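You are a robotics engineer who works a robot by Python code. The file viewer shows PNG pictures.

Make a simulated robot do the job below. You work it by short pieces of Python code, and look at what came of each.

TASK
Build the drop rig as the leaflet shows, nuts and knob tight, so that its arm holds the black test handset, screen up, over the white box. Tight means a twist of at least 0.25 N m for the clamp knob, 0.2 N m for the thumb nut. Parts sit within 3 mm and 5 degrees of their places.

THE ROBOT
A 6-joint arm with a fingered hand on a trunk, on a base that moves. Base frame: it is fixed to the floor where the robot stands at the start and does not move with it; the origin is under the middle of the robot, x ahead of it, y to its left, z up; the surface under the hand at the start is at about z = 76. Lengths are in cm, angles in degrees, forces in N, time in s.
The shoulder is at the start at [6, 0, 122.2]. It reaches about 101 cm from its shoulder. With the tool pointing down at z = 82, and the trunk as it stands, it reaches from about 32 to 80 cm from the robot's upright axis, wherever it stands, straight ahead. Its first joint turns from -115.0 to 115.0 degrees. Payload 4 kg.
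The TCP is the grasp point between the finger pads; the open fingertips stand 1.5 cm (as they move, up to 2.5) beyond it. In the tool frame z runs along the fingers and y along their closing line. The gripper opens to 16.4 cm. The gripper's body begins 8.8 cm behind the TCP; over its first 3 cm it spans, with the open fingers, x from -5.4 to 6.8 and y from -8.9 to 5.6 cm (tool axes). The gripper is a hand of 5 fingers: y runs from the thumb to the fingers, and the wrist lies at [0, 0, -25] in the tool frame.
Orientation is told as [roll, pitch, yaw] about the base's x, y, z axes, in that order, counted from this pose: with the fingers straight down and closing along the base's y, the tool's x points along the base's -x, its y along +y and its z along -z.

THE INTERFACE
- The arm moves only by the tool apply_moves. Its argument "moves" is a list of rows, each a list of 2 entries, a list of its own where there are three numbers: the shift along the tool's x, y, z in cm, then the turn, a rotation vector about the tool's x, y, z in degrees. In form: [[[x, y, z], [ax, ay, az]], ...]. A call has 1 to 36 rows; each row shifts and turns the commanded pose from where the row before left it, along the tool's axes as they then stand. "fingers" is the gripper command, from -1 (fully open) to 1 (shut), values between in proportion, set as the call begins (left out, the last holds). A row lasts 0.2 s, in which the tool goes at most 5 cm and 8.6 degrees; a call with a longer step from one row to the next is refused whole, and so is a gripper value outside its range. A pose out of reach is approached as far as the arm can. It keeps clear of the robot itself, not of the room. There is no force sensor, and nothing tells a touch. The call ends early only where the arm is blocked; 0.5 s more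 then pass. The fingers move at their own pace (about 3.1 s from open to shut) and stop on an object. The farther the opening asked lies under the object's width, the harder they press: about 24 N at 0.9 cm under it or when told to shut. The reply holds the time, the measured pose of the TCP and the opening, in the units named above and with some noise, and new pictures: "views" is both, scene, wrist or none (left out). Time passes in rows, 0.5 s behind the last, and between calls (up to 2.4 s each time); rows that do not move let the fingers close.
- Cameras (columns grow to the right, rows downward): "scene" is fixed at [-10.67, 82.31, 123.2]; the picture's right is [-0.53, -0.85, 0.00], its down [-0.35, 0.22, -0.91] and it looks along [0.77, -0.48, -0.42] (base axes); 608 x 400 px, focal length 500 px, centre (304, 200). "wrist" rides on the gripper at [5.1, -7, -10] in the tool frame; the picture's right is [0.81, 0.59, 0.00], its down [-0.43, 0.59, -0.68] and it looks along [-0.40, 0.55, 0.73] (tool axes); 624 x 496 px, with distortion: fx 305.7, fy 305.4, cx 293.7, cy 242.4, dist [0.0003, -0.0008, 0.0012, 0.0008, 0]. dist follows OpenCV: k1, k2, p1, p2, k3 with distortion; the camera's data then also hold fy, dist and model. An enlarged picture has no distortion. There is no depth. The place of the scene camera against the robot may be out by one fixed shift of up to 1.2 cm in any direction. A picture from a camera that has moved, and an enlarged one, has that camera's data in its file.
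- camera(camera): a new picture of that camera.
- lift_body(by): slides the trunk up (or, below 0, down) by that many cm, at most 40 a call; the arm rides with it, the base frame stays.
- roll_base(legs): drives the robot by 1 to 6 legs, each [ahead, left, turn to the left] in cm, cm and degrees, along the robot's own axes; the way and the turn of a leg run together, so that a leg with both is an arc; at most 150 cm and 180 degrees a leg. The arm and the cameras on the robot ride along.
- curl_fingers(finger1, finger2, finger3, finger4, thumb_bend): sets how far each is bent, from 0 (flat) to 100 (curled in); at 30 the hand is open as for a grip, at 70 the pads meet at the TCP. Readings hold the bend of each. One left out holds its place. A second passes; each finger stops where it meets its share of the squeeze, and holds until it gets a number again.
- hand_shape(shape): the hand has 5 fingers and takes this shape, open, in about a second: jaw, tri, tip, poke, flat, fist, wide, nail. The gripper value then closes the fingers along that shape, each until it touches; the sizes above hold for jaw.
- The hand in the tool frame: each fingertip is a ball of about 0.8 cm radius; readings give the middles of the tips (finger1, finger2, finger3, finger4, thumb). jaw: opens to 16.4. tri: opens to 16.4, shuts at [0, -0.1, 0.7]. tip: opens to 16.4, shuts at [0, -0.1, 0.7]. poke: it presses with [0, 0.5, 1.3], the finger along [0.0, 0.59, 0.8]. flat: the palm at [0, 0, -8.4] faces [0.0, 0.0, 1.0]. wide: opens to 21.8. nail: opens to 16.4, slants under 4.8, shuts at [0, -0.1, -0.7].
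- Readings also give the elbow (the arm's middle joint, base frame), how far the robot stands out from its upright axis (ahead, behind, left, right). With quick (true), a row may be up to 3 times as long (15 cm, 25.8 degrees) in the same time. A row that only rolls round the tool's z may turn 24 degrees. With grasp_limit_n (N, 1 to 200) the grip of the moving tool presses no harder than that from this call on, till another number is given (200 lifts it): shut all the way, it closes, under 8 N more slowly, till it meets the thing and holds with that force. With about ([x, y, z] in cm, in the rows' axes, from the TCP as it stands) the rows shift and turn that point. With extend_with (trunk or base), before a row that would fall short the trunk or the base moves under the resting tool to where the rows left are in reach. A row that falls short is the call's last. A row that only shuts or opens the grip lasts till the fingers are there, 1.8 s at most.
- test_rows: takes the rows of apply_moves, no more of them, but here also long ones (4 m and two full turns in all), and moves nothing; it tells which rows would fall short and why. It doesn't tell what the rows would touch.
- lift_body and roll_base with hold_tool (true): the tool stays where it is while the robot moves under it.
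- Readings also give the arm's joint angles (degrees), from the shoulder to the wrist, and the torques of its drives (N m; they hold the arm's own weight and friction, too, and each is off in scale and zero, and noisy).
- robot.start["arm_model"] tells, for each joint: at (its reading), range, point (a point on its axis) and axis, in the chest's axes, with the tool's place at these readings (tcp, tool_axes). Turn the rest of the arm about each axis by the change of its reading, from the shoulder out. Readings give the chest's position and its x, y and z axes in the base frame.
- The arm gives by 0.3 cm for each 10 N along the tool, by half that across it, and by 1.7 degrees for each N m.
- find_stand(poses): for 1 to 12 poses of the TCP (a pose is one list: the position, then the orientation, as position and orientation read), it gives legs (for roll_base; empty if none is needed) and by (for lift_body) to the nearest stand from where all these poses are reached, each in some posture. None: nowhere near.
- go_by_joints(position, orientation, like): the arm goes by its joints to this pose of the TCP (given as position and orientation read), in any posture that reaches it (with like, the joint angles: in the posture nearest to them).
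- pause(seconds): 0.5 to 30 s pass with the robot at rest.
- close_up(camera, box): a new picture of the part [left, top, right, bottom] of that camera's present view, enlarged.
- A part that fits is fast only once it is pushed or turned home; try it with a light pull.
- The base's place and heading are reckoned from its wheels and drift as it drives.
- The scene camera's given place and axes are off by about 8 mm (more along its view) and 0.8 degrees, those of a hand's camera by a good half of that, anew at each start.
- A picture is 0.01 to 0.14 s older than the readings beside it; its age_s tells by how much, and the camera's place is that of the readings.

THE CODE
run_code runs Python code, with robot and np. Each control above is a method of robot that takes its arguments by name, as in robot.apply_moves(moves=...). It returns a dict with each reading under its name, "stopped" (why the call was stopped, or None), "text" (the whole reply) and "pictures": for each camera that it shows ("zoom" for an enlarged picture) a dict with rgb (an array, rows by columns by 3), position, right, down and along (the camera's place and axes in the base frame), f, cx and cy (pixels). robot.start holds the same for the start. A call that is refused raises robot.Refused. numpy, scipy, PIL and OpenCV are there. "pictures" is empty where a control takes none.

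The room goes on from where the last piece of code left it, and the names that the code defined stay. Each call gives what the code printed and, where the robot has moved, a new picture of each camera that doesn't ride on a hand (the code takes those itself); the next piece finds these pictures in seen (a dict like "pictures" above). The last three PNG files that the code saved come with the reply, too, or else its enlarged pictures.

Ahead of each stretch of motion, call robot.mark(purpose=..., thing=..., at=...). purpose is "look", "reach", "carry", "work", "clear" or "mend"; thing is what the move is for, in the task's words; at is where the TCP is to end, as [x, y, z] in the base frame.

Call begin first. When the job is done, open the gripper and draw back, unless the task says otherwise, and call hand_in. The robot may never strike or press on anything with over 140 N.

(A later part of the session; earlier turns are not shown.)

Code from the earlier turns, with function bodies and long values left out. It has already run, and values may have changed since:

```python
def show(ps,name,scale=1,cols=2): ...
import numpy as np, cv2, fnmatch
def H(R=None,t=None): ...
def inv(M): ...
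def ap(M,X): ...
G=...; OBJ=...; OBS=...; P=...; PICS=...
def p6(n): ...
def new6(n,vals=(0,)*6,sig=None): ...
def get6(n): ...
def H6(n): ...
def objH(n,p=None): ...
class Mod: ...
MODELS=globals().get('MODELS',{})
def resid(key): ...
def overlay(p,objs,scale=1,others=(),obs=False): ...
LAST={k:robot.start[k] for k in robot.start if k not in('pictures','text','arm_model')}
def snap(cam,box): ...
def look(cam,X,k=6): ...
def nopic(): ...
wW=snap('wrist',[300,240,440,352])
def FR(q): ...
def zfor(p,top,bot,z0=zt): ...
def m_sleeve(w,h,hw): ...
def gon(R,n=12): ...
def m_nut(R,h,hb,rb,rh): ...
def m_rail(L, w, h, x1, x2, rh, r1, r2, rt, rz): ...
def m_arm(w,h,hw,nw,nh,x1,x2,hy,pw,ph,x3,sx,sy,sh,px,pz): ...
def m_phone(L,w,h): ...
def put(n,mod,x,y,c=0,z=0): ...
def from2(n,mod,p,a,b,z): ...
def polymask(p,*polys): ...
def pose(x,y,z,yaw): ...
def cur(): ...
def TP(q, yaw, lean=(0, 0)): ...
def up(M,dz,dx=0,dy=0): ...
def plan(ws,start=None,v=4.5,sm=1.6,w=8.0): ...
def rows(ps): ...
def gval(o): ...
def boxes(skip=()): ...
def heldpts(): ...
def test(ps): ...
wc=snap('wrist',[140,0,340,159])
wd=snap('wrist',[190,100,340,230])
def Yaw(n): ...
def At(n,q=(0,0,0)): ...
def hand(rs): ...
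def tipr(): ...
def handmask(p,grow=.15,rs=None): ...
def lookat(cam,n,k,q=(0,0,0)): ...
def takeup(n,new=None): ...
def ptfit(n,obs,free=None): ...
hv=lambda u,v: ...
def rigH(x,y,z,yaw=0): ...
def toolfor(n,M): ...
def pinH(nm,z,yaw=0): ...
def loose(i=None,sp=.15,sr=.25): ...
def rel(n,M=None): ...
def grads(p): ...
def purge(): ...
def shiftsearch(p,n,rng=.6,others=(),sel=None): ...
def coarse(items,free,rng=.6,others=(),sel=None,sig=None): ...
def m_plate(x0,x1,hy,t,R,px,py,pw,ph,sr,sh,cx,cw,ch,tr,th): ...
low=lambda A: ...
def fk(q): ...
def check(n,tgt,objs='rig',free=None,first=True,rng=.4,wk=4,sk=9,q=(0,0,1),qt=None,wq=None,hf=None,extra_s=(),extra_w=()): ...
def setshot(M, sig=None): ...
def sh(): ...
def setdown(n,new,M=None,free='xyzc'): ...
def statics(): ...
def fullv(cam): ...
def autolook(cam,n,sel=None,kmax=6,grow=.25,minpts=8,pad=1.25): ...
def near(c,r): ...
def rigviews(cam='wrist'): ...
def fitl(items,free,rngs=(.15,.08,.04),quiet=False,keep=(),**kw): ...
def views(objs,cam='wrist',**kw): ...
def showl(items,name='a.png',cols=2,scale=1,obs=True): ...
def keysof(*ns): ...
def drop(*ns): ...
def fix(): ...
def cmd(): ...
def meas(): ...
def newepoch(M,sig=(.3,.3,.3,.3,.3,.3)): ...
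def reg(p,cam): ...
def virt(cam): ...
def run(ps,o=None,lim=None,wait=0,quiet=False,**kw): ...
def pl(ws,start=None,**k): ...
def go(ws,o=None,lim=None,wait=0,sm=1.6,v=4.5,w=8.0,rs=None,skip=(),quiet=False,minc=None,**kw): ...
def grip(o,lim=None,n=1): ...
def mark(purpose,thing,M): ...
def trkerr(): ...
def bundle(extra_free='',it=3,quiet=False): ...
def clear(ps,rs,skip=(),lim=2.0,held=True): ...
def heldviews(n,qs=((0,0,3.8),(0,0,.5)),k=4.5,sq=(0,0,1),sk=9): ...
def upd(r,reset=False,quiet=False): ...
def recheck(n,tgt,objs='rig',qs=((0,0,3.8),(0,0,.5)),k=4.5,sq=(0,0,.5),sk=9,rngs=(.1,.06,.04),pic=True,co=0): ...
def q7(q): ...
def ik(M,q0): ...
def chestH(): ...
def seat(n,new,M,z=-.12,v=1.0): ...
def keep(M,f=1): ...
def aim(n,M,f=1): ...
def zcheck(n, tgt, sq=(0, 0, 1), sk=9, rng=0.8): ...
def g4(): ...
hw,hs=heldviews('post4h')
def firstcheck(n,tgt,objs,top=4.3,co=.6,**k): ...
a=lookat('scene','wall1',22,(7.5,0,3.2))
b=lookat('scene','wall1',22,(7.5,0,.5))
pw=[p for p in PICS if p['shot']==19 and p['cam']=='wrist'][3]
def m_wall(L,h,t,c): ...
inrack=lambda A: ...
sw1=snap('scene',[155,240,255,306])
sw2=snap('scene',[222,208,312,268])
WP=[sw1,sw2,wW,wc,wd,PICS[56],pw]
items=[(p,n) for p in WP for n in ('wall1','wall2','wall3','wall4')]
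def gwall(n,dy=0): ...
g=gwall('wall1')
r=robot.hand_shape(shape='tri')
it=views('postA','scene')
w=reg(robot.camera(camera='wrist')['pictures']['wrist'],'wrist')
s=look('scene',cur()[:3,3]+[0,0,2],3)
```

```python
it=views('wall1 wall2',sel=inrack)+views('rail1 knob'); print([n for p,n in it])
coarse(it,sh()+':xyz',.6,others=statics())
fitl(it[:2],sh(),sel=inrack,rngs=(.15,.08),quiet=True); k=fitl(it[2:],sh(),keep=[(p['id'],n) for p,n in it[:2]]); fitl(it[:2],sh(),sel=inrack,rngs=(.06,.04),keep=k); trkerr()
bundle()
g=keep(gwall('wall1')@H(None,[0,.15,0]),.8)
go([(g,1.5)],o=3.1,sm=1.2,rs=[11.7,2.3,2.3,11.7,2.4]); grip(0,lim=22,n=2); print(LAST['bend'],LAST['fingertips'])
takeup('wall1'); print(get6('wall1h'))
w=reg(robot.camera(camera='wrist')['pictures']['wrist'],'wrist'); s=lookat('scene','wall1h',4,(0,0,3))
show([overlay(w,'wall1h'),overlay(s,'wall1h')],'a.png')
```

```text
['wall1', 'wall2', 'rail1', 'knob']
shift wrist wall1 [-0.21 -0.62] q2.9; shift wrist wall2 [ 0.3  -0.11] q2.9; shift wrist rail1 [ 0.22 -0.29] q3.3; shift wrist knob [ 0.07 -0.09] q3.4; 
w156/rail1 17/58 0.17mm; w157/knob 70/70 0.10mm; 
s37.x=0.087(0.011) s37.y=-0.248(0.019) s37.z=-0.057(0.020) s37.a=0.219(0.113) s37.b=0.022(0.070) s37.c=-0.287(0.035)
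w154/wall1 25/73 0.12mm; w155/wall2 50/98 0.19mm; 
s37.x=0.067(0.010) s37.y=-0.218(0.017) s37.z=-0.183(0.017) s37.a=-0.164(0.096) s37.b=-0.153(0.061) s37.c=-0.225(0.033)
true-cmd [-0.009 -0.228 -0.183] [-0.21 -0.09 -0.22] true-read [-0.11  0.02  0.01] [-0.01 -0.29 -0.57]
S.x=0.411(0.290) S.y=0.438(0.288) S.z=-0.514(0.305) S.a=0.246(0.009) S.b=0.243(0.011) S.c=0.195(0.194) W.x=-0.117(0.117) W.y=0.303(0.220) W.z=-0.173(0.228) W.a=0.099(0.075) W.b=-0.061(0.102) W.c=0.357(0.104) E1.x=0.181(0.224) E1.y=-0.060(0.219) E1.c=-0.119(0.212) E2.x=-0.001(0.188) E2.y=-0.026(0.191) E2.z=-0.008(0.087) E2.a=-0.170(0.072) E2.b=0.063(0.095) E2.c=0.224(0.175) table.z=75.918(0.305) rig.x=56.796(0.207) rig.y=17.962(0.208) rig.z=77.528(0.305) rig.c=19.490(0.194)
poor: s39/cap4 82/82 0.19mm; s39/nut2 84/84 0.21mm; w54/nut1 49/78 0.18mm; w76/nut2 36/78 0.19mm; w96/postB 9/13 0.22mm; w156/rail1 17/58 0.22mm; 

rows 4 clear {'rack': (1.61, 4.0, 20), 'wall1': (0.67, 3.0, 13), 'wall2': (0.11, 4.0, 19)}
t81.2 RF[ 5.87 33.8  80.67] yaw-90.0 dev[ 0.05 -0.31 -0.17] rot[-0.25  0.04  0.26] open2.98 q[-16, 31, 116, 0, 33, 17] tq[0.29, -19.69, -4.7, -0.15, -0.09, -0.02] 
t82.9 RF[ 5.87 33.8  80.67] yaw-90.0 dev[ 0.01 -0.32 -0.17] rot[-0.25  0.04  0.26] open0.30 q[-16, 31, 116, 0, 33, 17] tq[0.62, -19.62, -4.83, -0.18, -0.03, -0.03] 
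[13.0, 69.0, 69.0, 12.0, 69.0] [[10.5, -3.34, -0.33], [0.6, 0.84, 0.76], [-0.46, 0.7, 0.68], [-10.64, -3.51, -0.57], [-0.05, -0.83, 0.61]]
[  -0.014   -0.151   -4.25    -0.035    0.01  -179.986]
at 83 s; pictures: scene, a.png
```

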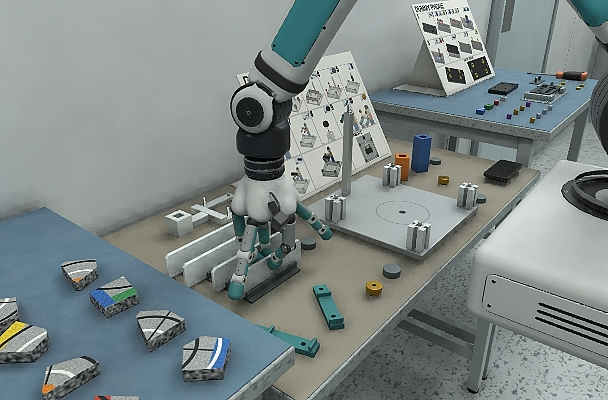

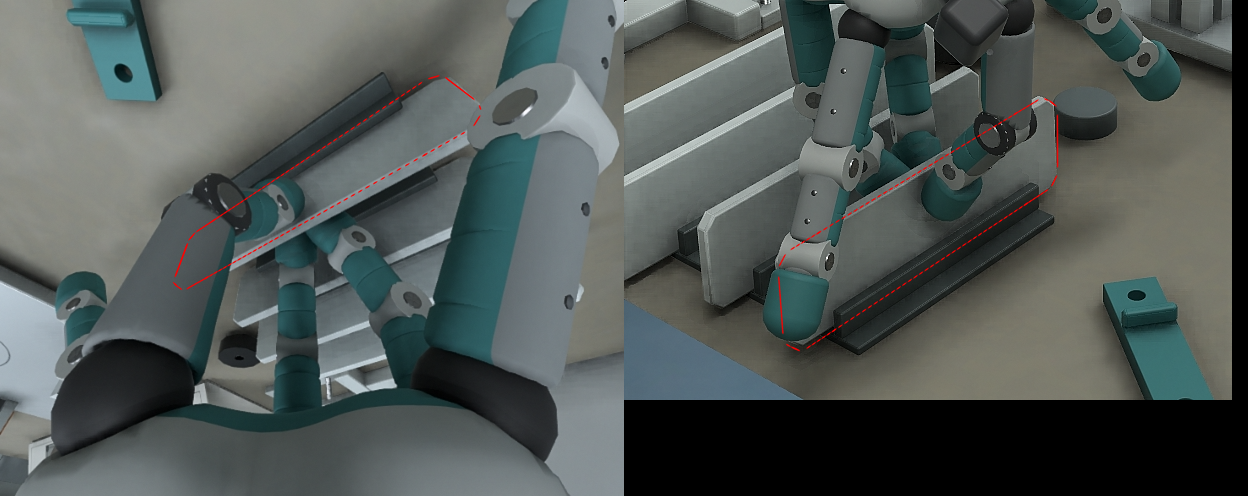

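```python
RT=[11.2,1.1,1.1,11.2,1.1]
def slotH(side,z,flip=0):
    px,py=P['plate_px'],P['plate_py']
    x,y,c=dict(R=(0,-py,180),L=(0,py,180),F=(-px,0,90),K=(px,0,90))[side]; return rigH(x,y,z,c+flip)
g=toolfor('wall1h',slotH('R',5.5))
mark('carry','short wall',g)
go([(up(cmd(),2.5),2),(up(cmd(),8.5),3.5),TP([-2,12,89.5],-50),up(g,1.8,-.7,1),(up(g,.9),1.2),(g,.6)],rs=RT,minc=-.3)
def wallviews(n):
    L=P[MODELS[OBJ[n]['model']][1][0]]/2; out=[]
    for cam in ('wrist','scene'):
        for sel in (lambda A:A[:,0]>L-3.5,lambda A:A[:,0]<-L+3.5,lambda A:abs(A[:,0])<=L-3.5):
            p=autolook(cam,n,sel,minpts=6,kmax=5 if cam=='wrist' else 8)
            if p is not None: out.append((p,n))
    return [x for x in out if x[0]['cam']=='wrist'],[x for x in out if x[0]['cam']=='scene']
hw,hs=wallviews('wall1h'); it=views('postC postD postA postB dot'); print(len(hw),len(hs),[n for p,n in it])
coarse(it,sh()+':xyz',.6,others=statics()); fitl(it,sh()); trkerr()
showl(hw+hs+it,cols=4,scale=.55)
```

```text
rows 19 clear {'rack': (1.57, 0.0, 20), 'wall2': (0.94, 0.0, 19), 'held:table': (0.65, 0.0, 24), 'held:rack': (-0.83, 0.0, 1), 'held:rig': (1.22, 19.0, 75), 'held:postD': (1.22, 19.0, 24), 'held:postC': (1.48, 19.0, 90)}
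Traceback (most recent call last):
  File "code58", line 8, in <module>
    go([(up(cmd(),2.5),2),(up(cmd(),8.5),3.5),TP([-2,12,89.5],-50),up(g,1.8,-.7,1),(up(g,.9),1.2),(g,.6)],rs=RT,minc=-.3)
    ~~^^^^^^^^^^^^^^^^^^^^^^^^^^^^^^^^^^^^^^^^^^^^^^^^^^^^^^^^^^^^^^^^^^^^^^^^^^^^^^^^^^^^^^^^^^^^^^^^^^^^^^^^^^^^^^^^^^^
RuntimeError: too close
at 83 s; pictures: none, as the robot has not moved
```

```python
go([(up(cmd(),2.5),2),(up(cmd(),8.5),3.5),TP([-2,12,89.5],-50),up(g,1.8,-.7,1),(up(g,.9),1.2),(g,.6)],rs=RT,minc=-.3,skip=('rack',))
def wallviews(n):
    L=P[MODELS[OBJ[n]['model']][1][0]]/2; out=[]
    for cam in ('wrist','scene'):
        for sel in (lambda A:A[:,0]>L-3.5,lambda A:A[:,0]<-L+3.5,lambda A:abs(A[:,0])<=L-3.5):
            p=autolook(cam,n,sel,minpts=6,kmax=5 if cam=='wrist' else 8)
            if p is not None: out.append((p,n))
    return [x for x in out if x[0]['cam']=='wrist'],[x for x in out if x[0]['cam']=='scene']
hw,hs=wallviews('wall1h'); it=views('postC postD postA postB dot'); print(len(hw),len(hs),[n for p,n in it])
coarse(it,sh()+':xyz',.6,others=statics()); fitl(it,sh()); trkerr()
showl(hw+hs+it,cols=4,scale=.55)
```

```text
rows 19 clear {'wall2': (0.94, 0.0, 19), 'held:table': (0.65, 0.0, 24), 'held:rig': (1.22, 19.0, 75), 'held:postD': (1.22, 19.0, 24), 'held:postC': (1.48, 19.0, 90)}
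t87.9 RF[  0.01 -10.77  87.28] yaw-0.0 dev[-0.08 -0.27 -0.02] rot[-0.04  0.11  0.11] open0.18 q[39, 26, 111, 0, 43, -128] tq[0.32, -18.63, -6.61, -0.15, -0.07, 0.01] 
2 3 ['postC', 'postA']
shift wrist postC [-0.03  0.  ] q3.0; shift wrist postA [-0.06  0.02] q3.5; 
w165/postC 91/118 0.06mm; w166/postA 135/138 0.06mm; 
s40.x=-0.012(0.011) s40.y=0.008(0.004) s40.z=0.018(0.022) s40.a=-0.080(0.051) s40.b=0.017(0.076) s40.c=0.094(0.020)
true-cmd [-0.009  0.011  0.018] [-0.07  0.04  0.09] true-read [0.07 0.28 0.04] [-0.03 -0.07 -0.01]
at 88 s; pictures: scene, a.png
```

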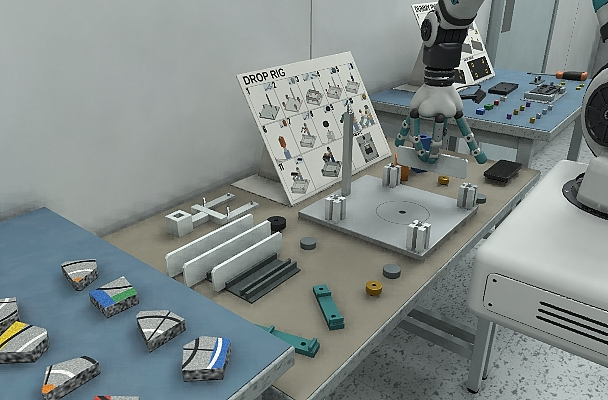

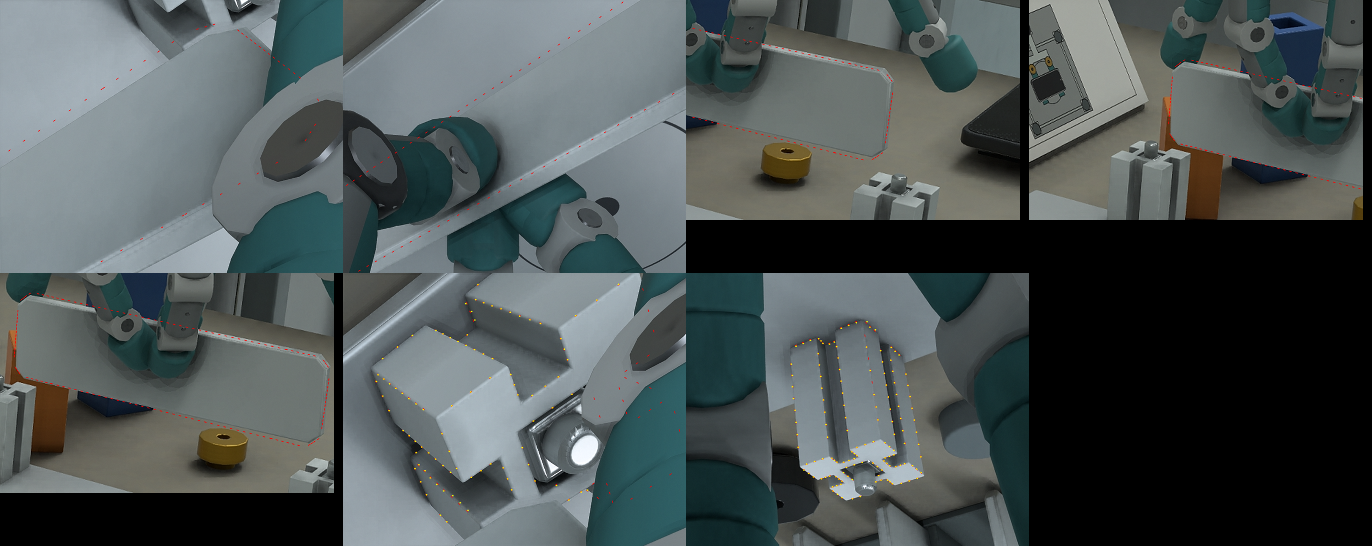

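```python
def wallfit(n,hw,hs,rngs=(.4,.3,.2,.12,.07,.04)):
    drop(n); fitl(hs,n+':xyzbc',rngs=(.3,.15,.08),quiet=True) if False else None
    return fitl(hw+hs,n,rngs=rngs,thr=1.0)
v0=get6('wall1h'); new6('wall1h',v0,sig=(.3,.5,.3,3,2,3))
wallfit('wall1h',hw,hs)
def ends(n,tgt):
    L=P[MODELS[OBJ[n]['model']][1][0]]/2; X=inv(tgt)@objH(n,virt('scene')); print('ends',ap(X,[[L,0,0],[-L,0,0]]).round(2).tolist(),'rel',rel(n,tgt).round(2))
ends('wall1h',slotH('R',0))
showl(hw+hs,cols=3,scale=.7)
```

```text
w160/wall1h 31/47 0.03mm; w161/wall1h 32/63 0.02mm; s162/wall1h 50/83 0.04mm; s163/wall1h 46/82 0.04mm; s164/wall1h 80/138 0.05mm; 
wall1h.x=-0.129(0.005) wall1h.y=-0.020(0.006) wall1h.z=-4.150(0.004) wall1h.a=4.186(0.094) wall1h.b=1.253(0.041) wall1h.c=-180.198(0.050)
ends [[8.09, -0.15, 5.8], [-7.83, -0.13, 5.44]] rel [ 0.13 -0.14  5.62 -4.15 -1.29 -0.12]
at 88 s; pictures: a.png
```

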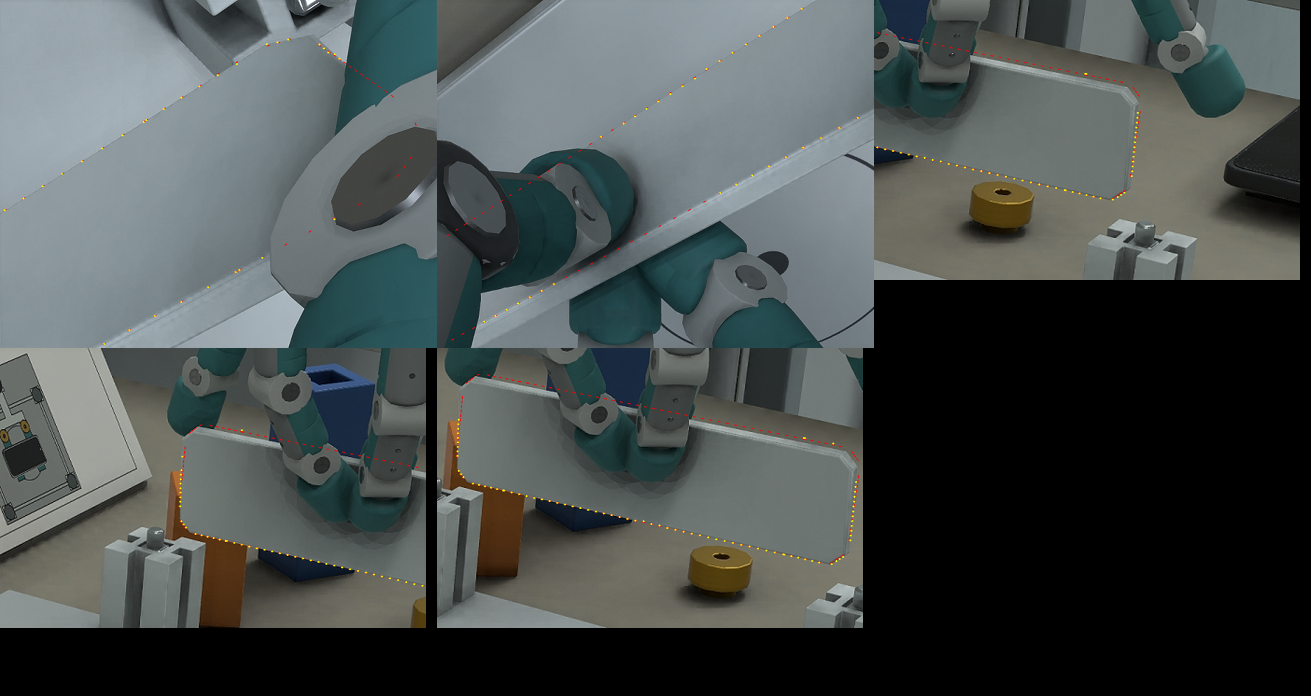

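```python
def score(keys): return sum((OBS[k]['w']*OBS[k]['sc']/np.sqrt(OBS[k]['sc']**2)*0+1)[abs(resid(k)*OBS[k]['sc'])<.02].sum() for k in keys if k in OBS and len(OBS[k]['i']))
def multistart(n,items,starts,free=None,rngs=(.15,.08,.04),**kw):
    v0=get6(n); best=[]
    for d in starts:
        for k,v in zip(p6(n),v0+d): P[k]=float(v)
        keys=fitl(items,free or n,rngs=rngs,quiet=True,**kw); best.append((score(keys),get6(n)))
    print([(int(s),v[3].round(1)) for s,v in best]); v=max(best,key=lambda x:x[0])[1]
    for k,x in zip(p6(n),v): P[k]=float(x)
    return fitl(items,free or n,rngs=(.05,.03),**kw)
multistart('wall1h',hw+hs,[np.array([0,0,0,a,0,0]) for a in (0,-3,-6,-9,-12)],thr=1.0)
ends('wall1h',slotH('R',0))
showl(hw+hs[-1:],cols=3,scale=.7)
```

```text
[(178, np.float64(4.2)), (259, np.float64(-2.8)), (277, np.float64(-3.4)), (274, np.float64(-3.4)), (201, np.float64(-9.5))]
w160/wall1h 26/44 0.03mm; w161/wall1h 30/62 0.07mm; s162/wall1h 69/82 0.04mm; s163/wall1h 52/82 0.05mm; s164/wall1h 108/138 0.05mm; 
wall1h.x=-0.208(0.004) wall1h.y=-0.053(0.006) wall1h.z=-4.130(0.003) wall1h.a=-3.338(0.103) wall1h.b=1.291(0.038) wall1h.c=-180.091(0.044)
ends [[8.17, -0.11, 5.82], [-7.76, -0.1, 5.45]] rel [ 0.21 -0.1   5.64  3.37 -1.32 -0.01]
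at 88 s; pictures: a.png
```

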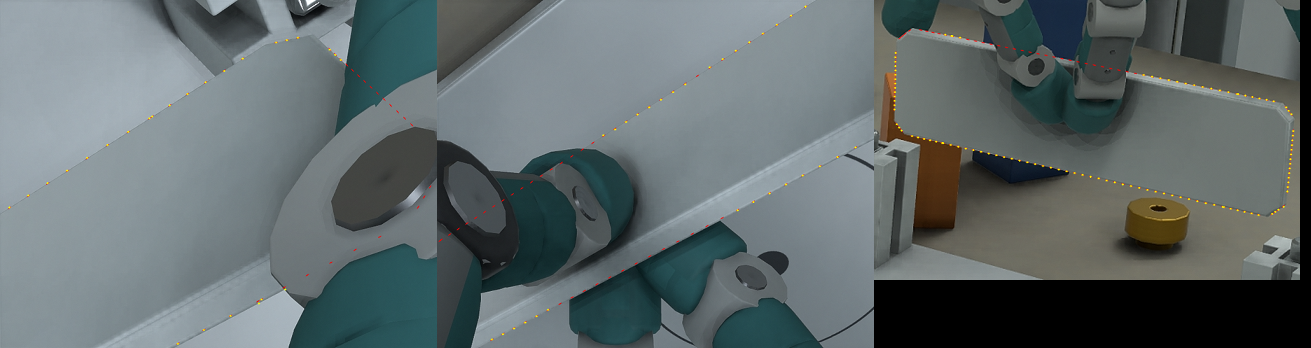

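```python
def slotH(side,z,flip=0):
    a=P['post_w']/2-P['post_sd']/2
    A,B=dict(R=(('postD',(-a,0,0)),('postC',(a,0,0))),L=(('postA',(-a,0,0)),('postB',(a,0,0))),F=(('postC',(0,a,0)),('postB',(0,-a,0))),K=(('postD',(0,a,0)),('postA',(0,-a,0))))[side]
    A=ap(H6(A[0]),A[1]);B=ap(H6(B[0]),B[1]);d=B-A;c=(A+B)/2
    return rigH(c[0],c[1],z,np.degrees(np.arctan2(d[1],d[0]))+flip)
print([get6(n).round(2).tolist() for n in ('postA','postB','postC','postD')])
go([(aim('wall1h',slotH('R',5.2),.8),.35),(aim('wall1h',slotH('R',4.62),.8),.3)],sm=1,w=1.8)
def wallcheck(n,side,objs,starts=(0,),co=.3,pic=True):
    drop(n); hw,hs=wallviews(n); it=views(objs); print(len(hw),len(hs),[n_ for p,n_ in it])
    coarse(it,sh()+':xyz',co,others=statics()); k=fitl(it,sh()); trkerr()
    v0=get6(n); new6(n,v0,sig=(.3,.5,.3,3,2,3))
    multistart(n,hw+hs,[np.array([0,0,0,a,0,0]) for a in starts],rngs=(.3,.15,.08,.04) if len(starts)>1 else (.15,.08,.04),thr=1.0)
    ends(n,slotH(side,0))
    if pic: showl((hw+hs[:2]+it)[:6],cols=3,scale=.7)
    else: nopic()
    purge(); return hw,hs,it
_=wallcheck('wall1h','R','postC postD postA postB dot')
```

```text
[[8.95, 10.94, 0.0, 0.0, 0.0, -0.24], [-8.91, 10.94, 0.01, 0.0, 0.0, 0.23], [-8.91, -10.89, 0.0, 0.0, 0.0, 0.37], [8.92, -10.93, 0.0, 0.0, 0.0, -0.1]]
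t89.4 RF[  0.13 -11.1   86.26] yaw-0.2 dev[ 0.12 -0.42 -0.1 ] rot[-0.3  -0.18  0.21] open0.17 q[41, 28, 110, 5, 43, -134] tq[0.61, -20.06, -6.42, -0.14, 0.03, 0.0] 
2 3 ['postC', 'postA', 'dot']
shift wrist postC [0.23 0.02] q2.8; shift wrist postA [0.12 0.04] q3.7; shift wrist dot [0.19 0.06] q4.7; 
w172/postC 72/105 0.04mm; w173/postA 127/129 0.06mm; w174/dot 12/32 0.20mm; 
s41.x=0.100(0.011) s41.y=-0.022(0.004) s41.z=-0.018(0.021) s41.a=-0.118(0.048) s41.b=-0.252(0.073) s41.c=0.181(0.021)
true-cmd [ 0.087 -0.054 -0.018] [-0.19 -0.2   0.18] true-read [-0.03  0.36  0.08] [ 0.1  -0.02 -0.02]
[(263, np.float64(-3.7))]
w167/wall1h 28/46 0.04mm; w168/wall1h 32/67 0.08mm; s169/wall1h 68/81 0.07mm; s170/wall1h 54/83 0.06mm; s171/wall1h 109/138 0.07mm; 
wall1h.x=-0.181(0.004) wall1h.y=-0.057(0.006) wall1h.z=-4.115(0.003) wall1h.a=-3.536(0.105) wall1h.b=0.926(0.038) wall1h.c=-180.427(0.044)
ends [[7.82, 0.04, 4.51], [-8.1, 0.11, 4.68]] rel [-0.14  0.08  4.6   0.33  0.6  -0.24]
at 89 s; pictures: scene, a.png
```

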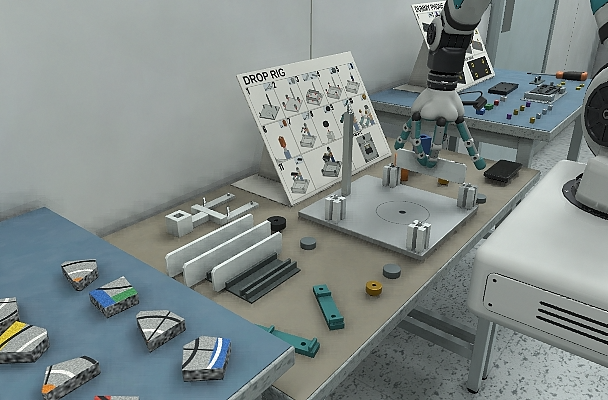

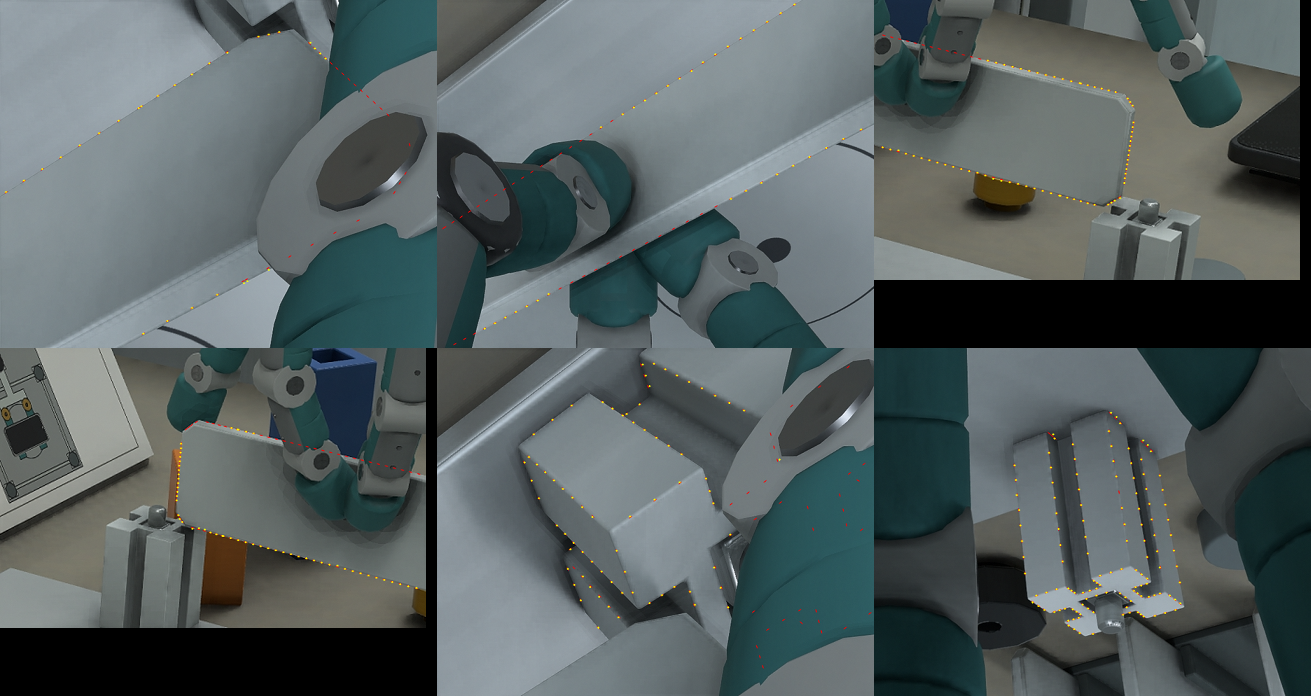

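```python
go([(aim('wall1h',slotH('R',4.45),.7),.12),(aim('wall1h',slotH('R',3.2),.7),.35)],sm=1)
_=wallcheck('wall1h','R','postC postD postA postB')
```

```text
t91.1 RF[  0.06 -11.06  84.86] yaw0.1 dev[ 0.15 -0.35 -0.12] rot[-0.17 -0.31 -0.08] open0.19 q[41, 30, 110, 5, 42, -134] tq[0.63, -20.42, -5.81, -0.11, -0.1, -0.04] 
2 3 ['postC', 'postA']
shift wrist postC [ 0.02 -0.11] q2.4; shift wrist postA [ 0.11 -0.06] q3.7; 
w180/postC 60/90 0.05mm; w181/postA 127/129 0.06mm; 
s42.x=0.110(0.011) s42.y=0.023(0.005) s42.z=-0.074(0.022) s42.a=0.035(0.050) s42.b=-0.232(0.078) s42.c=-0.094(0.023)
true-cmd [ 0.112 -0.014 -0.074] [-0.04 -0.23 -0.09] true-read [-0.04  0.33  0.05] [ 0.13  0.08 -0.01]
[(241, np.float64(-4.6))]
w175/wall1h 24/42 0.09mm; w176/wall1h 31/66 0.08mm; s177/wall1h 62/76 0.04mm; s178/wall1h 49/78 0.05mm; s179/wall1h 97/126 0.05mm; 
wall1h.x=-0.200(0.005) wall1h.y=-0.091(0.006) wall1h.z=-4.109(0.003) wall1h.a=-4.556(0.108) wall1h.b=0.805(0.039) wall1h.c=-180.287(0.050)
ends [[7.92, -0.01, 3.12], [-8.0, 0.02, 3.18]] rel [-0.04  0.    3.15  0.93  0.21 -0.09]
at 91 s; pictures: scene, a.png
```

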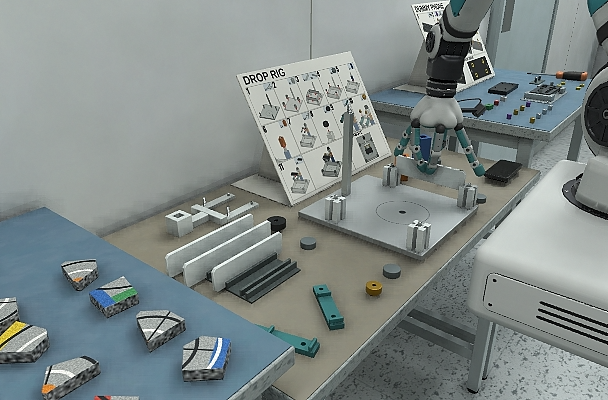

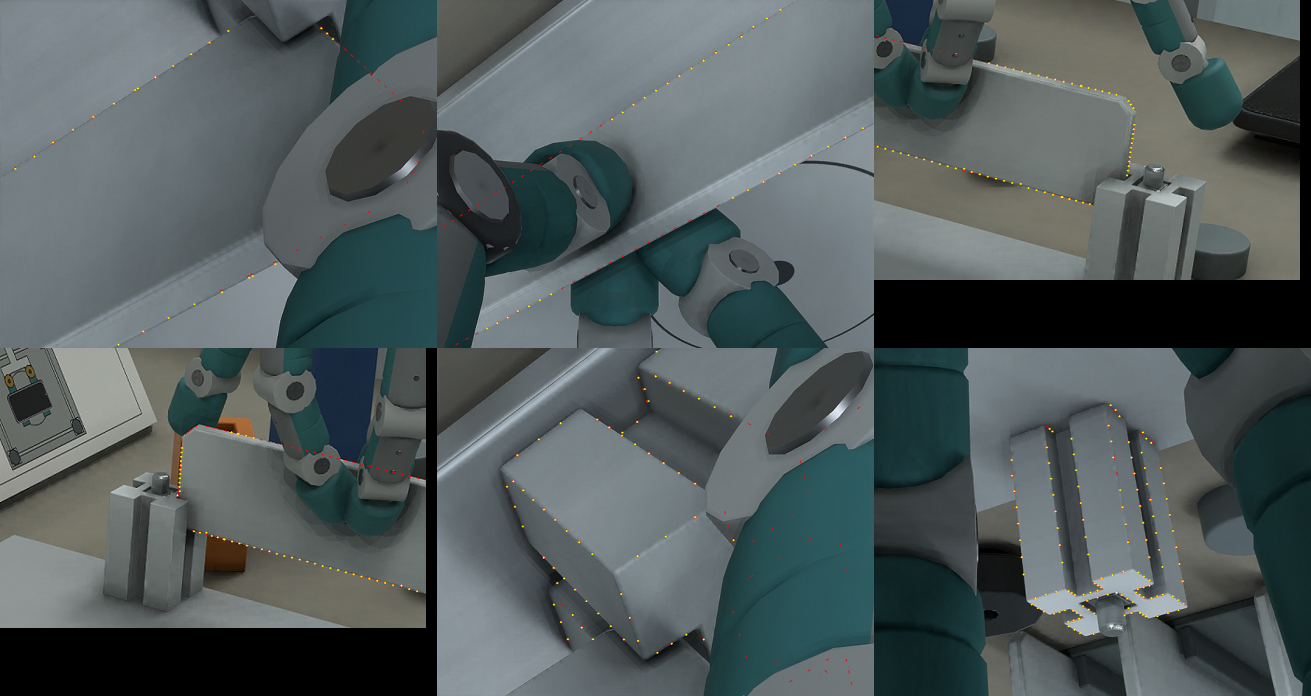

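```python
clear(pl([aim('wall1h',slotH('R',0))]),RT,held=False)
seat('wall1h','wallR',slotH('R',0),z=-.15)
s=lookat('scene','wallR',6,(0,0,2)); s['mask']=handmask(s,.3)
fitl([(s,'wallR')],'wallR:zb',rngs=(.25,.12,.06)); show([overlay(s,'wallR',1,statics(),True)],'a.png')
```

```text
rows 3 clear {'orange': (1.38, 3.0, 27), 'postD': (1.27, 3.0, 27), 'postC': (1.33, 3.0, 6)}
t92.8 RF[  0.04 -11.13  81.56] yaw0.1 dev[ 0.14 -0.19  0.01] rot[ 0.2  -0.03 -0.26] open0.19 q[41, 34, 108, 6, 40, -136] tq[0.45, -20.61, -5.14, -0.11, 0.01, -0.03] 
s182/wallR 22/50 0.03mm; 
wallR.z=-0.005(0.012) wallR.b=-0.100(0.135)
at 93 s; pictures: scene, a.png
```

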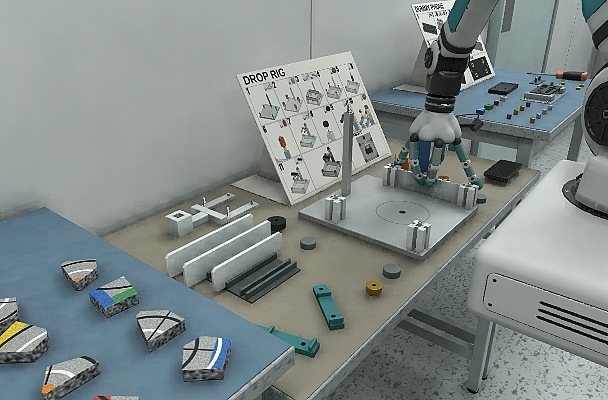

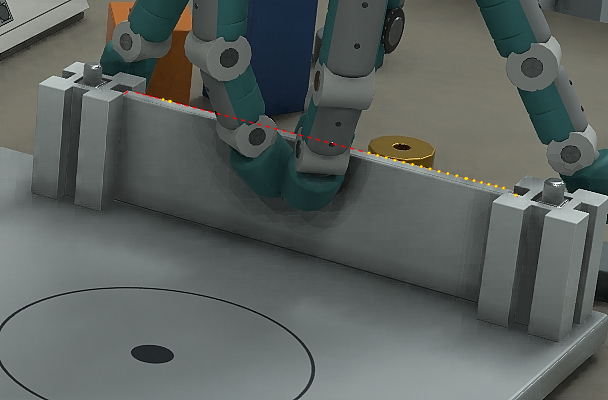

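```python
drop('wallR','wall1h'); P['wallR.z']=0;P['wallR.b']=0; OBJ['wallR']['free']=''
mark('clear','short wall',up(cmd(),5)); grip(2.9,n=1)
def gwall(n,lean=0,dy=0): return TP([At(n)[0],At(n)[1]+dy,At(n)[2]+P['wall_h']-1.3],Yaw(n)-180,(0,-lean))@H(None,[0,.12,-1.2])
g=gwall('wall2',11); RO=[11.7,2.3,2.3,11.7,2.4]
mark('reach','second short wall',g)
go([(up(cmd(),5.5),3),TP([-2,8,88],-45),up(g,6.5,-1),(up(g,4),1.0)],o=3.1,rs=RO,minc=.4)
def atwall(n,more):
    it=views(n,sel=inrack); i2=views(more); print([n_ for p,n_ in it+i2])
    coarse(i2,sh()+':xyz',.6,others=statics())
    k=fitl(i2,sh()); fitl(it,sh(),sel=inrack,rngs=(.12,.06,.04),keep=k); trkerr(); showl((it+i2)[:4],cols=4,scale=.5)
atwall('wall2 wall3','knob cap1 rail1 rail2')
```

```text
t94.4 RF[  0.04 -11.13  81.56] yaw0.1 dev[ 0.13 -0.25 -0.1 ] rot[ 0.2  -0.03 -0.26] open2.90 q[41, 34, 108, 6, 40, -136] tq[0.72, -20.56, -5.63, -0.12, 0.0, -0.06] 
rows 19 clear {'orange': (1.21, 0.0, 27), 'postD': (1.6, 0.0, 27), 'postC': (1.63, 0.0, 6), 'wallR': (0.37, 0.7, 13)}
Traceback (most recent call last):
  File "code65", line 7, in <module>
    go([(up(cmd(),5.5),3),TP([-2,8,88],-45),up(g,6.5,-1),(up(g,4),1.0)],o=3.1,rs=RO,minc=.4)
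    ~~^^^^^^^^^^^^^^^^^^^^^^^^^^^^^^^^^^^^^^^^^^^^^^^^^^^^^^^^^^^^^^^^^^^^^^^^^^^^^^^^^^^^^^
RuntimeError: too close
at 94 s; pictures: scene
```

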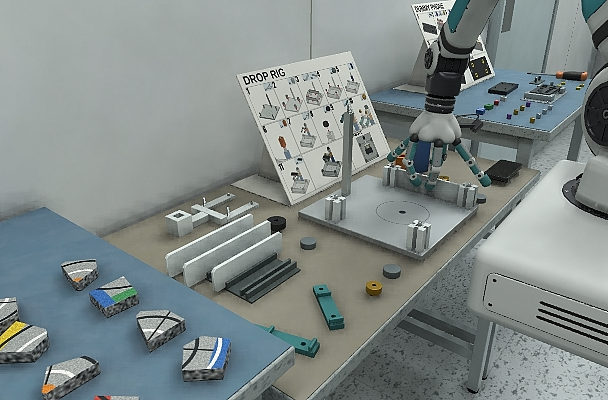

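```python
go([(up(cmd(),5.5),3),TP([-2,8,88],-45),up(g,6.5,-1),(up(g,4),1.0)],o=3.1,rs=RO,minc=.25)
def atwall(n,more):
    it=views(n,sel=inrack); i2=views(more); print([n_ for p,n_ in it+i2])
    coarse(i2,sh()+':xyz',.6,others=statics())
    k=fitl(i2,sh()); fitl(it,sh(),sel=inrack,rngs=(.12,.06,.04),keep=k); trkerr(); showl((it+i2)[:4],cols=4,scale=.5)
atwall('wall2 wall3','knob cap1 rail1 rail2')
```

```text
rows 19 clear {'orange': (1.21, 0.0, 27), 'postD': (1.6, 0.0, 27), 'postC': (1.63, 0.0, 6), 'wallR': (0.37, 0.7, 13)}
t99.2 RF[10.07 33.75 84.58] yaw-90.0 dev[-0.13 -0.35 -0.02] rot[ 0.01 -0.    0.46] open3.11 q[-17, 26, 118, -7, 26, 23] tq[0.79, -18.71, -5.39, -0.11, -0.46, -0.08] 
['wall2', 'wall3', 'cap1']
shift wrist cap1 [0.3  0.04] q2.5; 
w185/cap1 25/81 0.05mm; 
s45.x=-0.125(0.087) s45.y=-0.152(0.111) s45.z=0.008(0.113) s45.a=-0.008(0.188) s45.b=-0.019(0.189) s45.c=-0.031(0.195)
w183/wall2 20/67 0.12mm; w184/wall3 47/106 0.32mm; 
s45.x=-0.160(0.020) s45.y=-0.223(0.023) s45.z=0.059(0.019) s45.a=0.298(0.098) s45.b=0.138(0.145) s45.c=0.247(0.060)
true-cmd [-0.224 -0.158  0.059] [0.33 0.03 0.25] true-read [-0.09  0.2   0.08] [ 0.32  0.03 -0.22]
at 99 s; pictures: scene, a.png
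```

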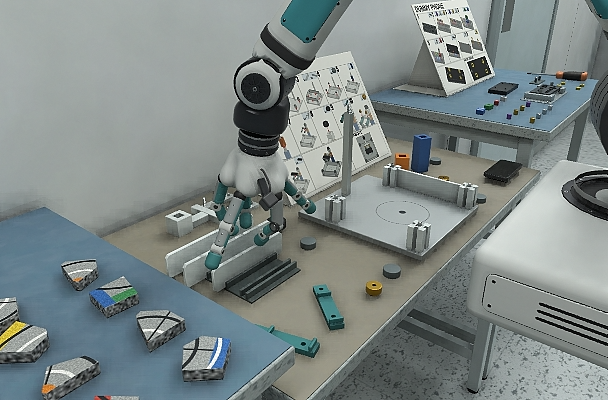

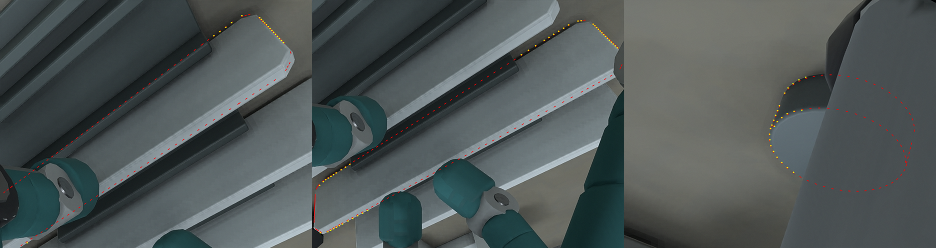

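```python
for k in [k for k in OBS if PICS[k[0]]['shot']==G['shot'] or (PICS[k[0]]['shot']==37 and k[1] in('rail1','wall1','wall2'))]: OBS.pop(k)
g=keep(gwall('wall2',11),.8)
go([(g,1.5)],sm=1.2,rs=RO); grip(0,lim=24,n=2); print(LAST['bend'])
takeup('wall2'); print(get6('wall2h'))
g=toolfor('wall2h',slotH('L',5.6))
mark('carry','second short wall',g)
go([(up(cmd(),2.5),2),(up(cmd(),8.5),3.5),TP([1,22,89.5],-50),up(g,1.8,-.7,1),(up(g,.9),1.2),(g,.6)],rs=RT,minc=-.3,skip=('rack',))
_=wallcheck('wall2h','L','postA postB cap1 cap2 nut1 knob',starts=(0,3,6,-3),co=.6)
```

```text
rows 4 clear {'rack': (1.03, 4.0, 34), 'wall2': (0.69, 3.3, 20), 'wall3': (0.47, 4.0, 12)}
t100.3 RF[10.25 33.87 80.52] yaw-90.2 dev[-0.05 -0.07  0.14] rot[0.17 0.03 0.16] open3.11 q[-17, 31, 117, -9, 22, 26] tq[0.12, -19.72, -4.68, -0.24, -0.45, 0.01] 
t102.4 RF[10.25 33.87 80.52] yaw-90.2 dev[-0.07 -0.16  0.07] rot[0.17 0.13 0.06] open0.46 q[-17, 31, 117, -9, 22, 26] tq[0.81, -20.18, -6.24, -0.2, -0.97, -0.07] 
[19.0, 69.0, 69.0, 18.0, 69.0]
[ -0.024  -0.661  -4.199 -10.994  -0.055 179.961]
rows 19 clear {'wall3': (1.14, 0.0, 12), 'held:table': (0.48, 0.0, 90), 'held:rig': (1.28, 19.0, 76), 'held:postB': (1.57, 19.0, 90), 'held:postA': (1.32, 19.0, 24)}
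t106.8 RF[ 0.05 10.79 87.38] yaw0.1 dev[ 0.13 -0.35 -0.03] rot[-0.19  0.15 -0.17] open0.50 q[20, 17, 126, 15, 42, -122] tq[0.34, -15.86, -5.35, -0.06, 0.06, -0.01] 
2 3 ['postB', 'nut1']
shift wrist postB [0.32 0.12] q2.9; shift wrist nut1 [-0.03  0.15] q1.5; 
w191/postB 61/101 0.05mm; 
s48.x=0.153(0.026) s48.y=-0.239(0.028) s48.z=0.022(0.047) s48.a=-0.039(0.150) s48.b=-0.011(0.127) s48.c=0.140(0.117)
true-cmd [ 0.065 -0.276  0.022] [-0.04  0.    0.14] true-read [-0.07  0.07  0.05] [ 0.15 -0.14  0.31]
[(228, np.float64(-8.3)), (202, np.float64(-6.6)), (203, np.float64(-6.6)), (228, np.float64(-8.3))]
w186/wall2h 32/45 0.05mm; w187/wall2h 34/67 0.04mm; s188/wall2h 63/75 0.10mm; s189/wall2h 51/81 0.08mm; s190/wall2h 75/100 0.09mm; 
wall2h.x=0.037(0.004) wall2h.y=-0.259(0.005) wall2h.z=-4.279(0.003) wall2h.a=-8.300(0.101) wall2h.b=0.497(0.037) wall2h.c=179.431(0.050)
ends [[7.84, -0.18, 5.7], [-8.09, -0.09, 5.54]] rel [-0.12 -0.13  5.62 -2.65 -0.56 -0.34]
at 107 s; pictures: scene, a.png
```

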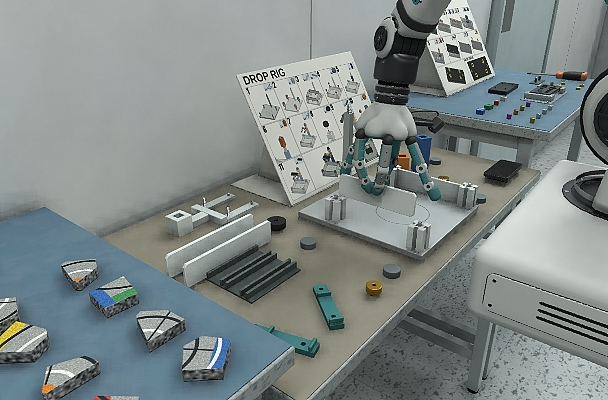

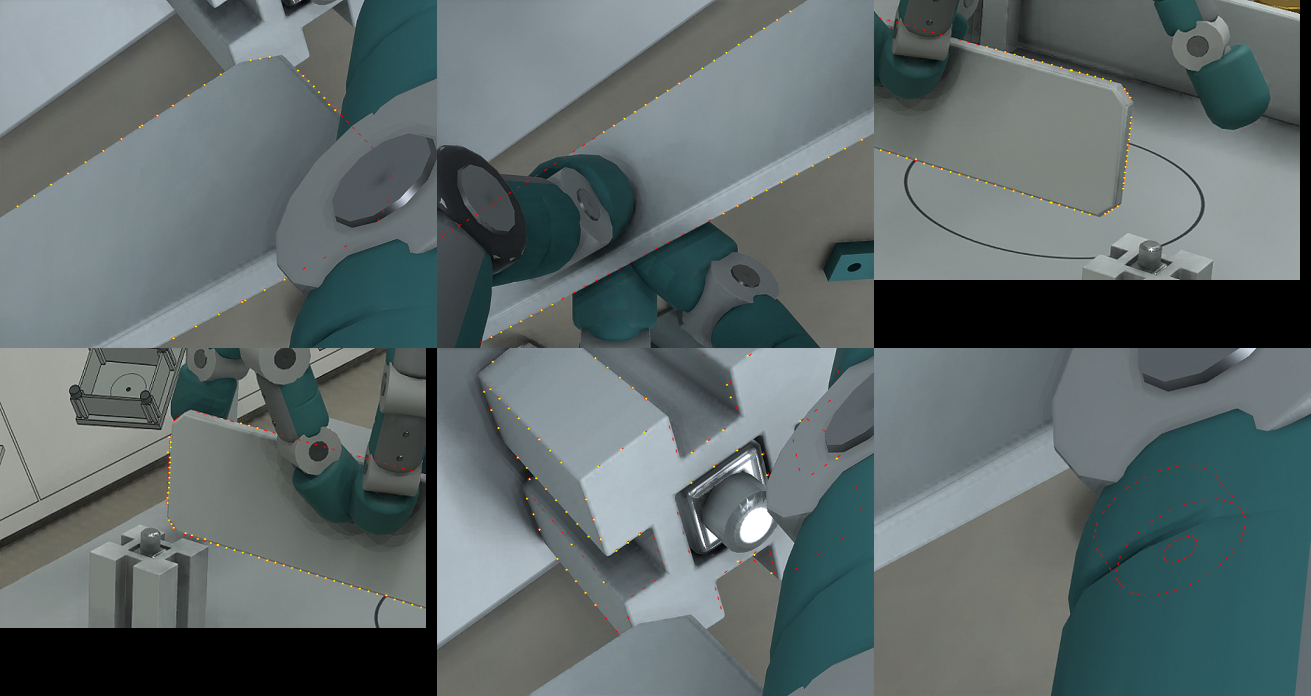

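```python
go([(aim('wall2h',slotH('L',5.2),.5),.35),(aim('wall2h',slotH('L',4.62),.5),.3)],sm=1,w=1.8)
_=wallcheck('wall2h','L','postA postB cap1 cap2 rail1 knob rig')
```

```text
t108.2 RF[-0.08 10.72 86.4 ] yaw0.5 dev[ 0.11 -0.35  0.02] rot[-0.12  0.1   0.21] open0.51 q[19, 17, 128, 13, 38, -119] tq[1.0, -15.08, -5.58, -0.05, 0.12, -0.06] 
2 3 ['postB', 'rail1', 'rig']
shift wrist postB [ 0.02 -0.13] q2.9; shift wrist rail1 [0.15 0.02] q3.7; shift wrist rig [ 0.11 -0.07] q2.0; 
w198/postB 86/116 0.05mm; w199/rail1 26/87 0.03mm; w200/rig 11/22 0.17mm; 
s49.x=0.163(0.012) s49.y=-0.147(0.008) s49.z=-0.001(0.026) s49.a=-0.280(0.044) s49.b=-0.145(0.077) s49.c=-0.069(0.031)
true-cmd [ 0.105 -0.192 -0.   ] [-0.31 -0.05 -0.07] true-read [-0.    0.16 -0.02] [-0.19 -0.14 -0.27]
[(249, np.float64(-6.5))]
w193/wall2h 33/47 0.06mm; w194/wall2h 33/67 0.04mm; s195/wall2h 65/77 0.07mm; s196/wall2h 51/79 0.05mm; s197/wall2h 80/103 0.07mm; 
wall2h.x=0.063(0.004) wall2h.y=-0.250(0.005) wall2h.z=-4.166(0.003) wall2h.a=-6.468(0.093) wall2h.b=0.522(0.037) wall2h.c=179.652(0.040)
ends [[7.86, 0.1, 4.71], [-8.06, 0.07, 4.71]] rel [-0.1   0.08  4.71 -1.54  0.01  0.09]
at 108 s; pictures: scene, a.png
```

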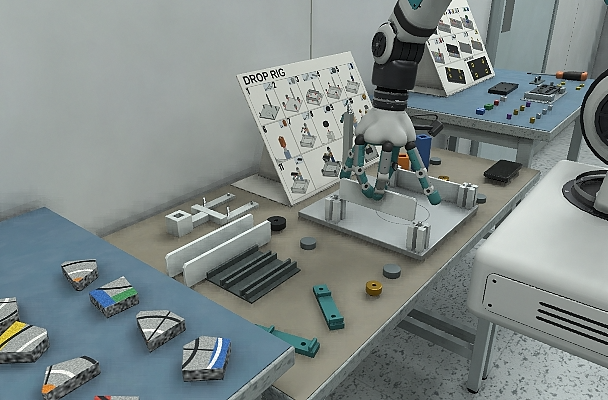

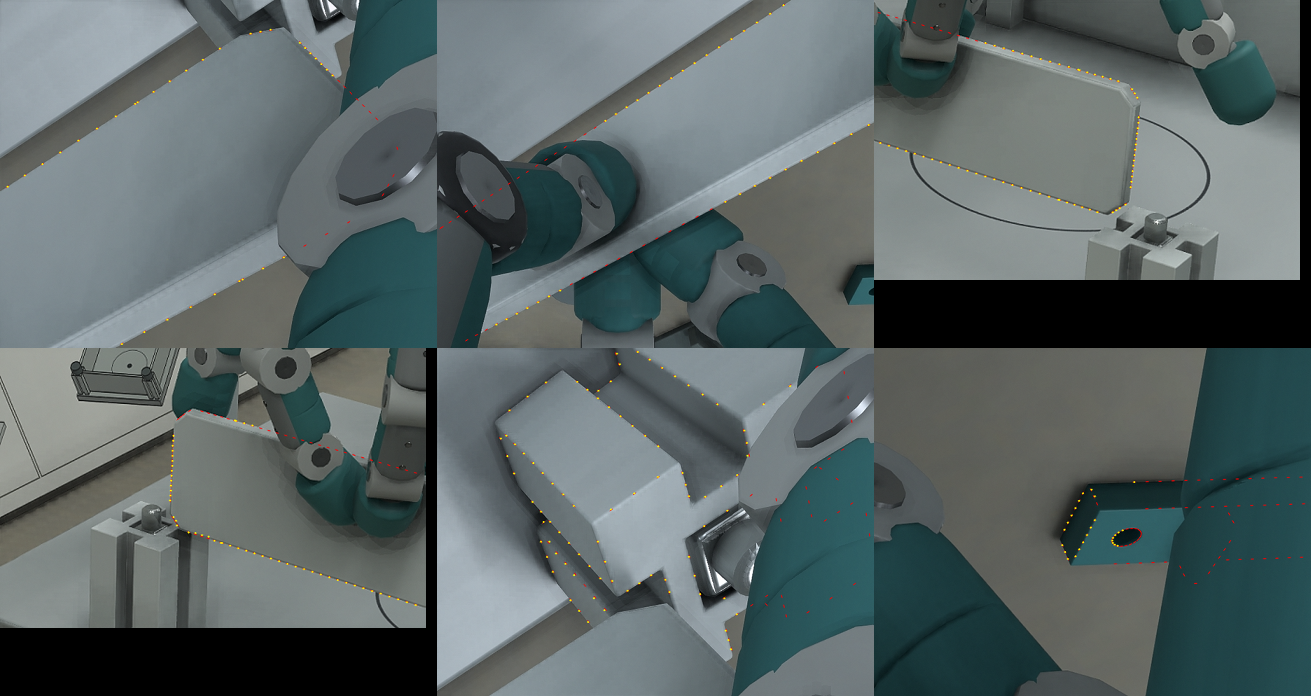

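```python
go([(aim('wall2h',slotH('L',4.45),.8),.12),(aim('wall2h',slotH('L',3.2),.8),.35)],sm=1,w=1.2)
_=wallcheck('wall2h','L','postA postB cap1 cap2 rail1 knob',pic=True)
```

```text
t110.3 RF[-0.16 10.88 84.9 ] yaw0.4 dev[-0.1  -0.43 -0.06] rot[ 0.28 -0.21  0.2 ] open0.51 q[18, 18, 129, 12, 35, -118] tq[0.85, -15.19, -5.16, 0.03, -0.33, -0.09] 
2 3 ['postB', 'cap1', 'cap2']
shift wrist postB [-0.08  0.09] q2.3; shift wrist cap1 [-0.05 -0.06] q3.1; shift wrist cap2 [-0.09  0.03] q3.4; 
w206/postB 63/94 0.05mm; w207/cap1 19/66 0.04mm; w208/cap2 11/38 0.08mm; 
s50.x=0.089(0.011) s50.y=-0.217(0.008) s50.z=0.010(0.016) s50.a=0.135(0.071) s50.b=-0.216(0.081) s50.c=-0.018(0.035)
true-cmd [ 0.012 -0.234  0.01 ] [ 0.06 -0.25 -0.02] true-read [0.11 0.2  0.07] [-0.23 -0.04 -0.22]
[(43, np.float64(-3.5))]
w201/wall2h 7/40 0.08mm; w202/wall2h 16/65 0.22mm; s203/wall2h 19/70 0.27mm; s204/wall2h 24/75 0.19mm; s205/wall2h 26/100 0.17mm; 
wall2h.x=0.249(0.007) wall2h.y=-0.218(0.017) wall2h.z=-4.195(0.008) wall2h.a=-3.095(0.321) wall2h.b=-0.765(0.111) wall2h.c=180.205(0.065)
ends [[7.83, 0.09, 2.98], [-8.09, -0.05, 3.4]] rel [-0.13  0.02  3.19 -3.69  1.48  0.54]
at 110 s; pictures: scene, a.png
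```

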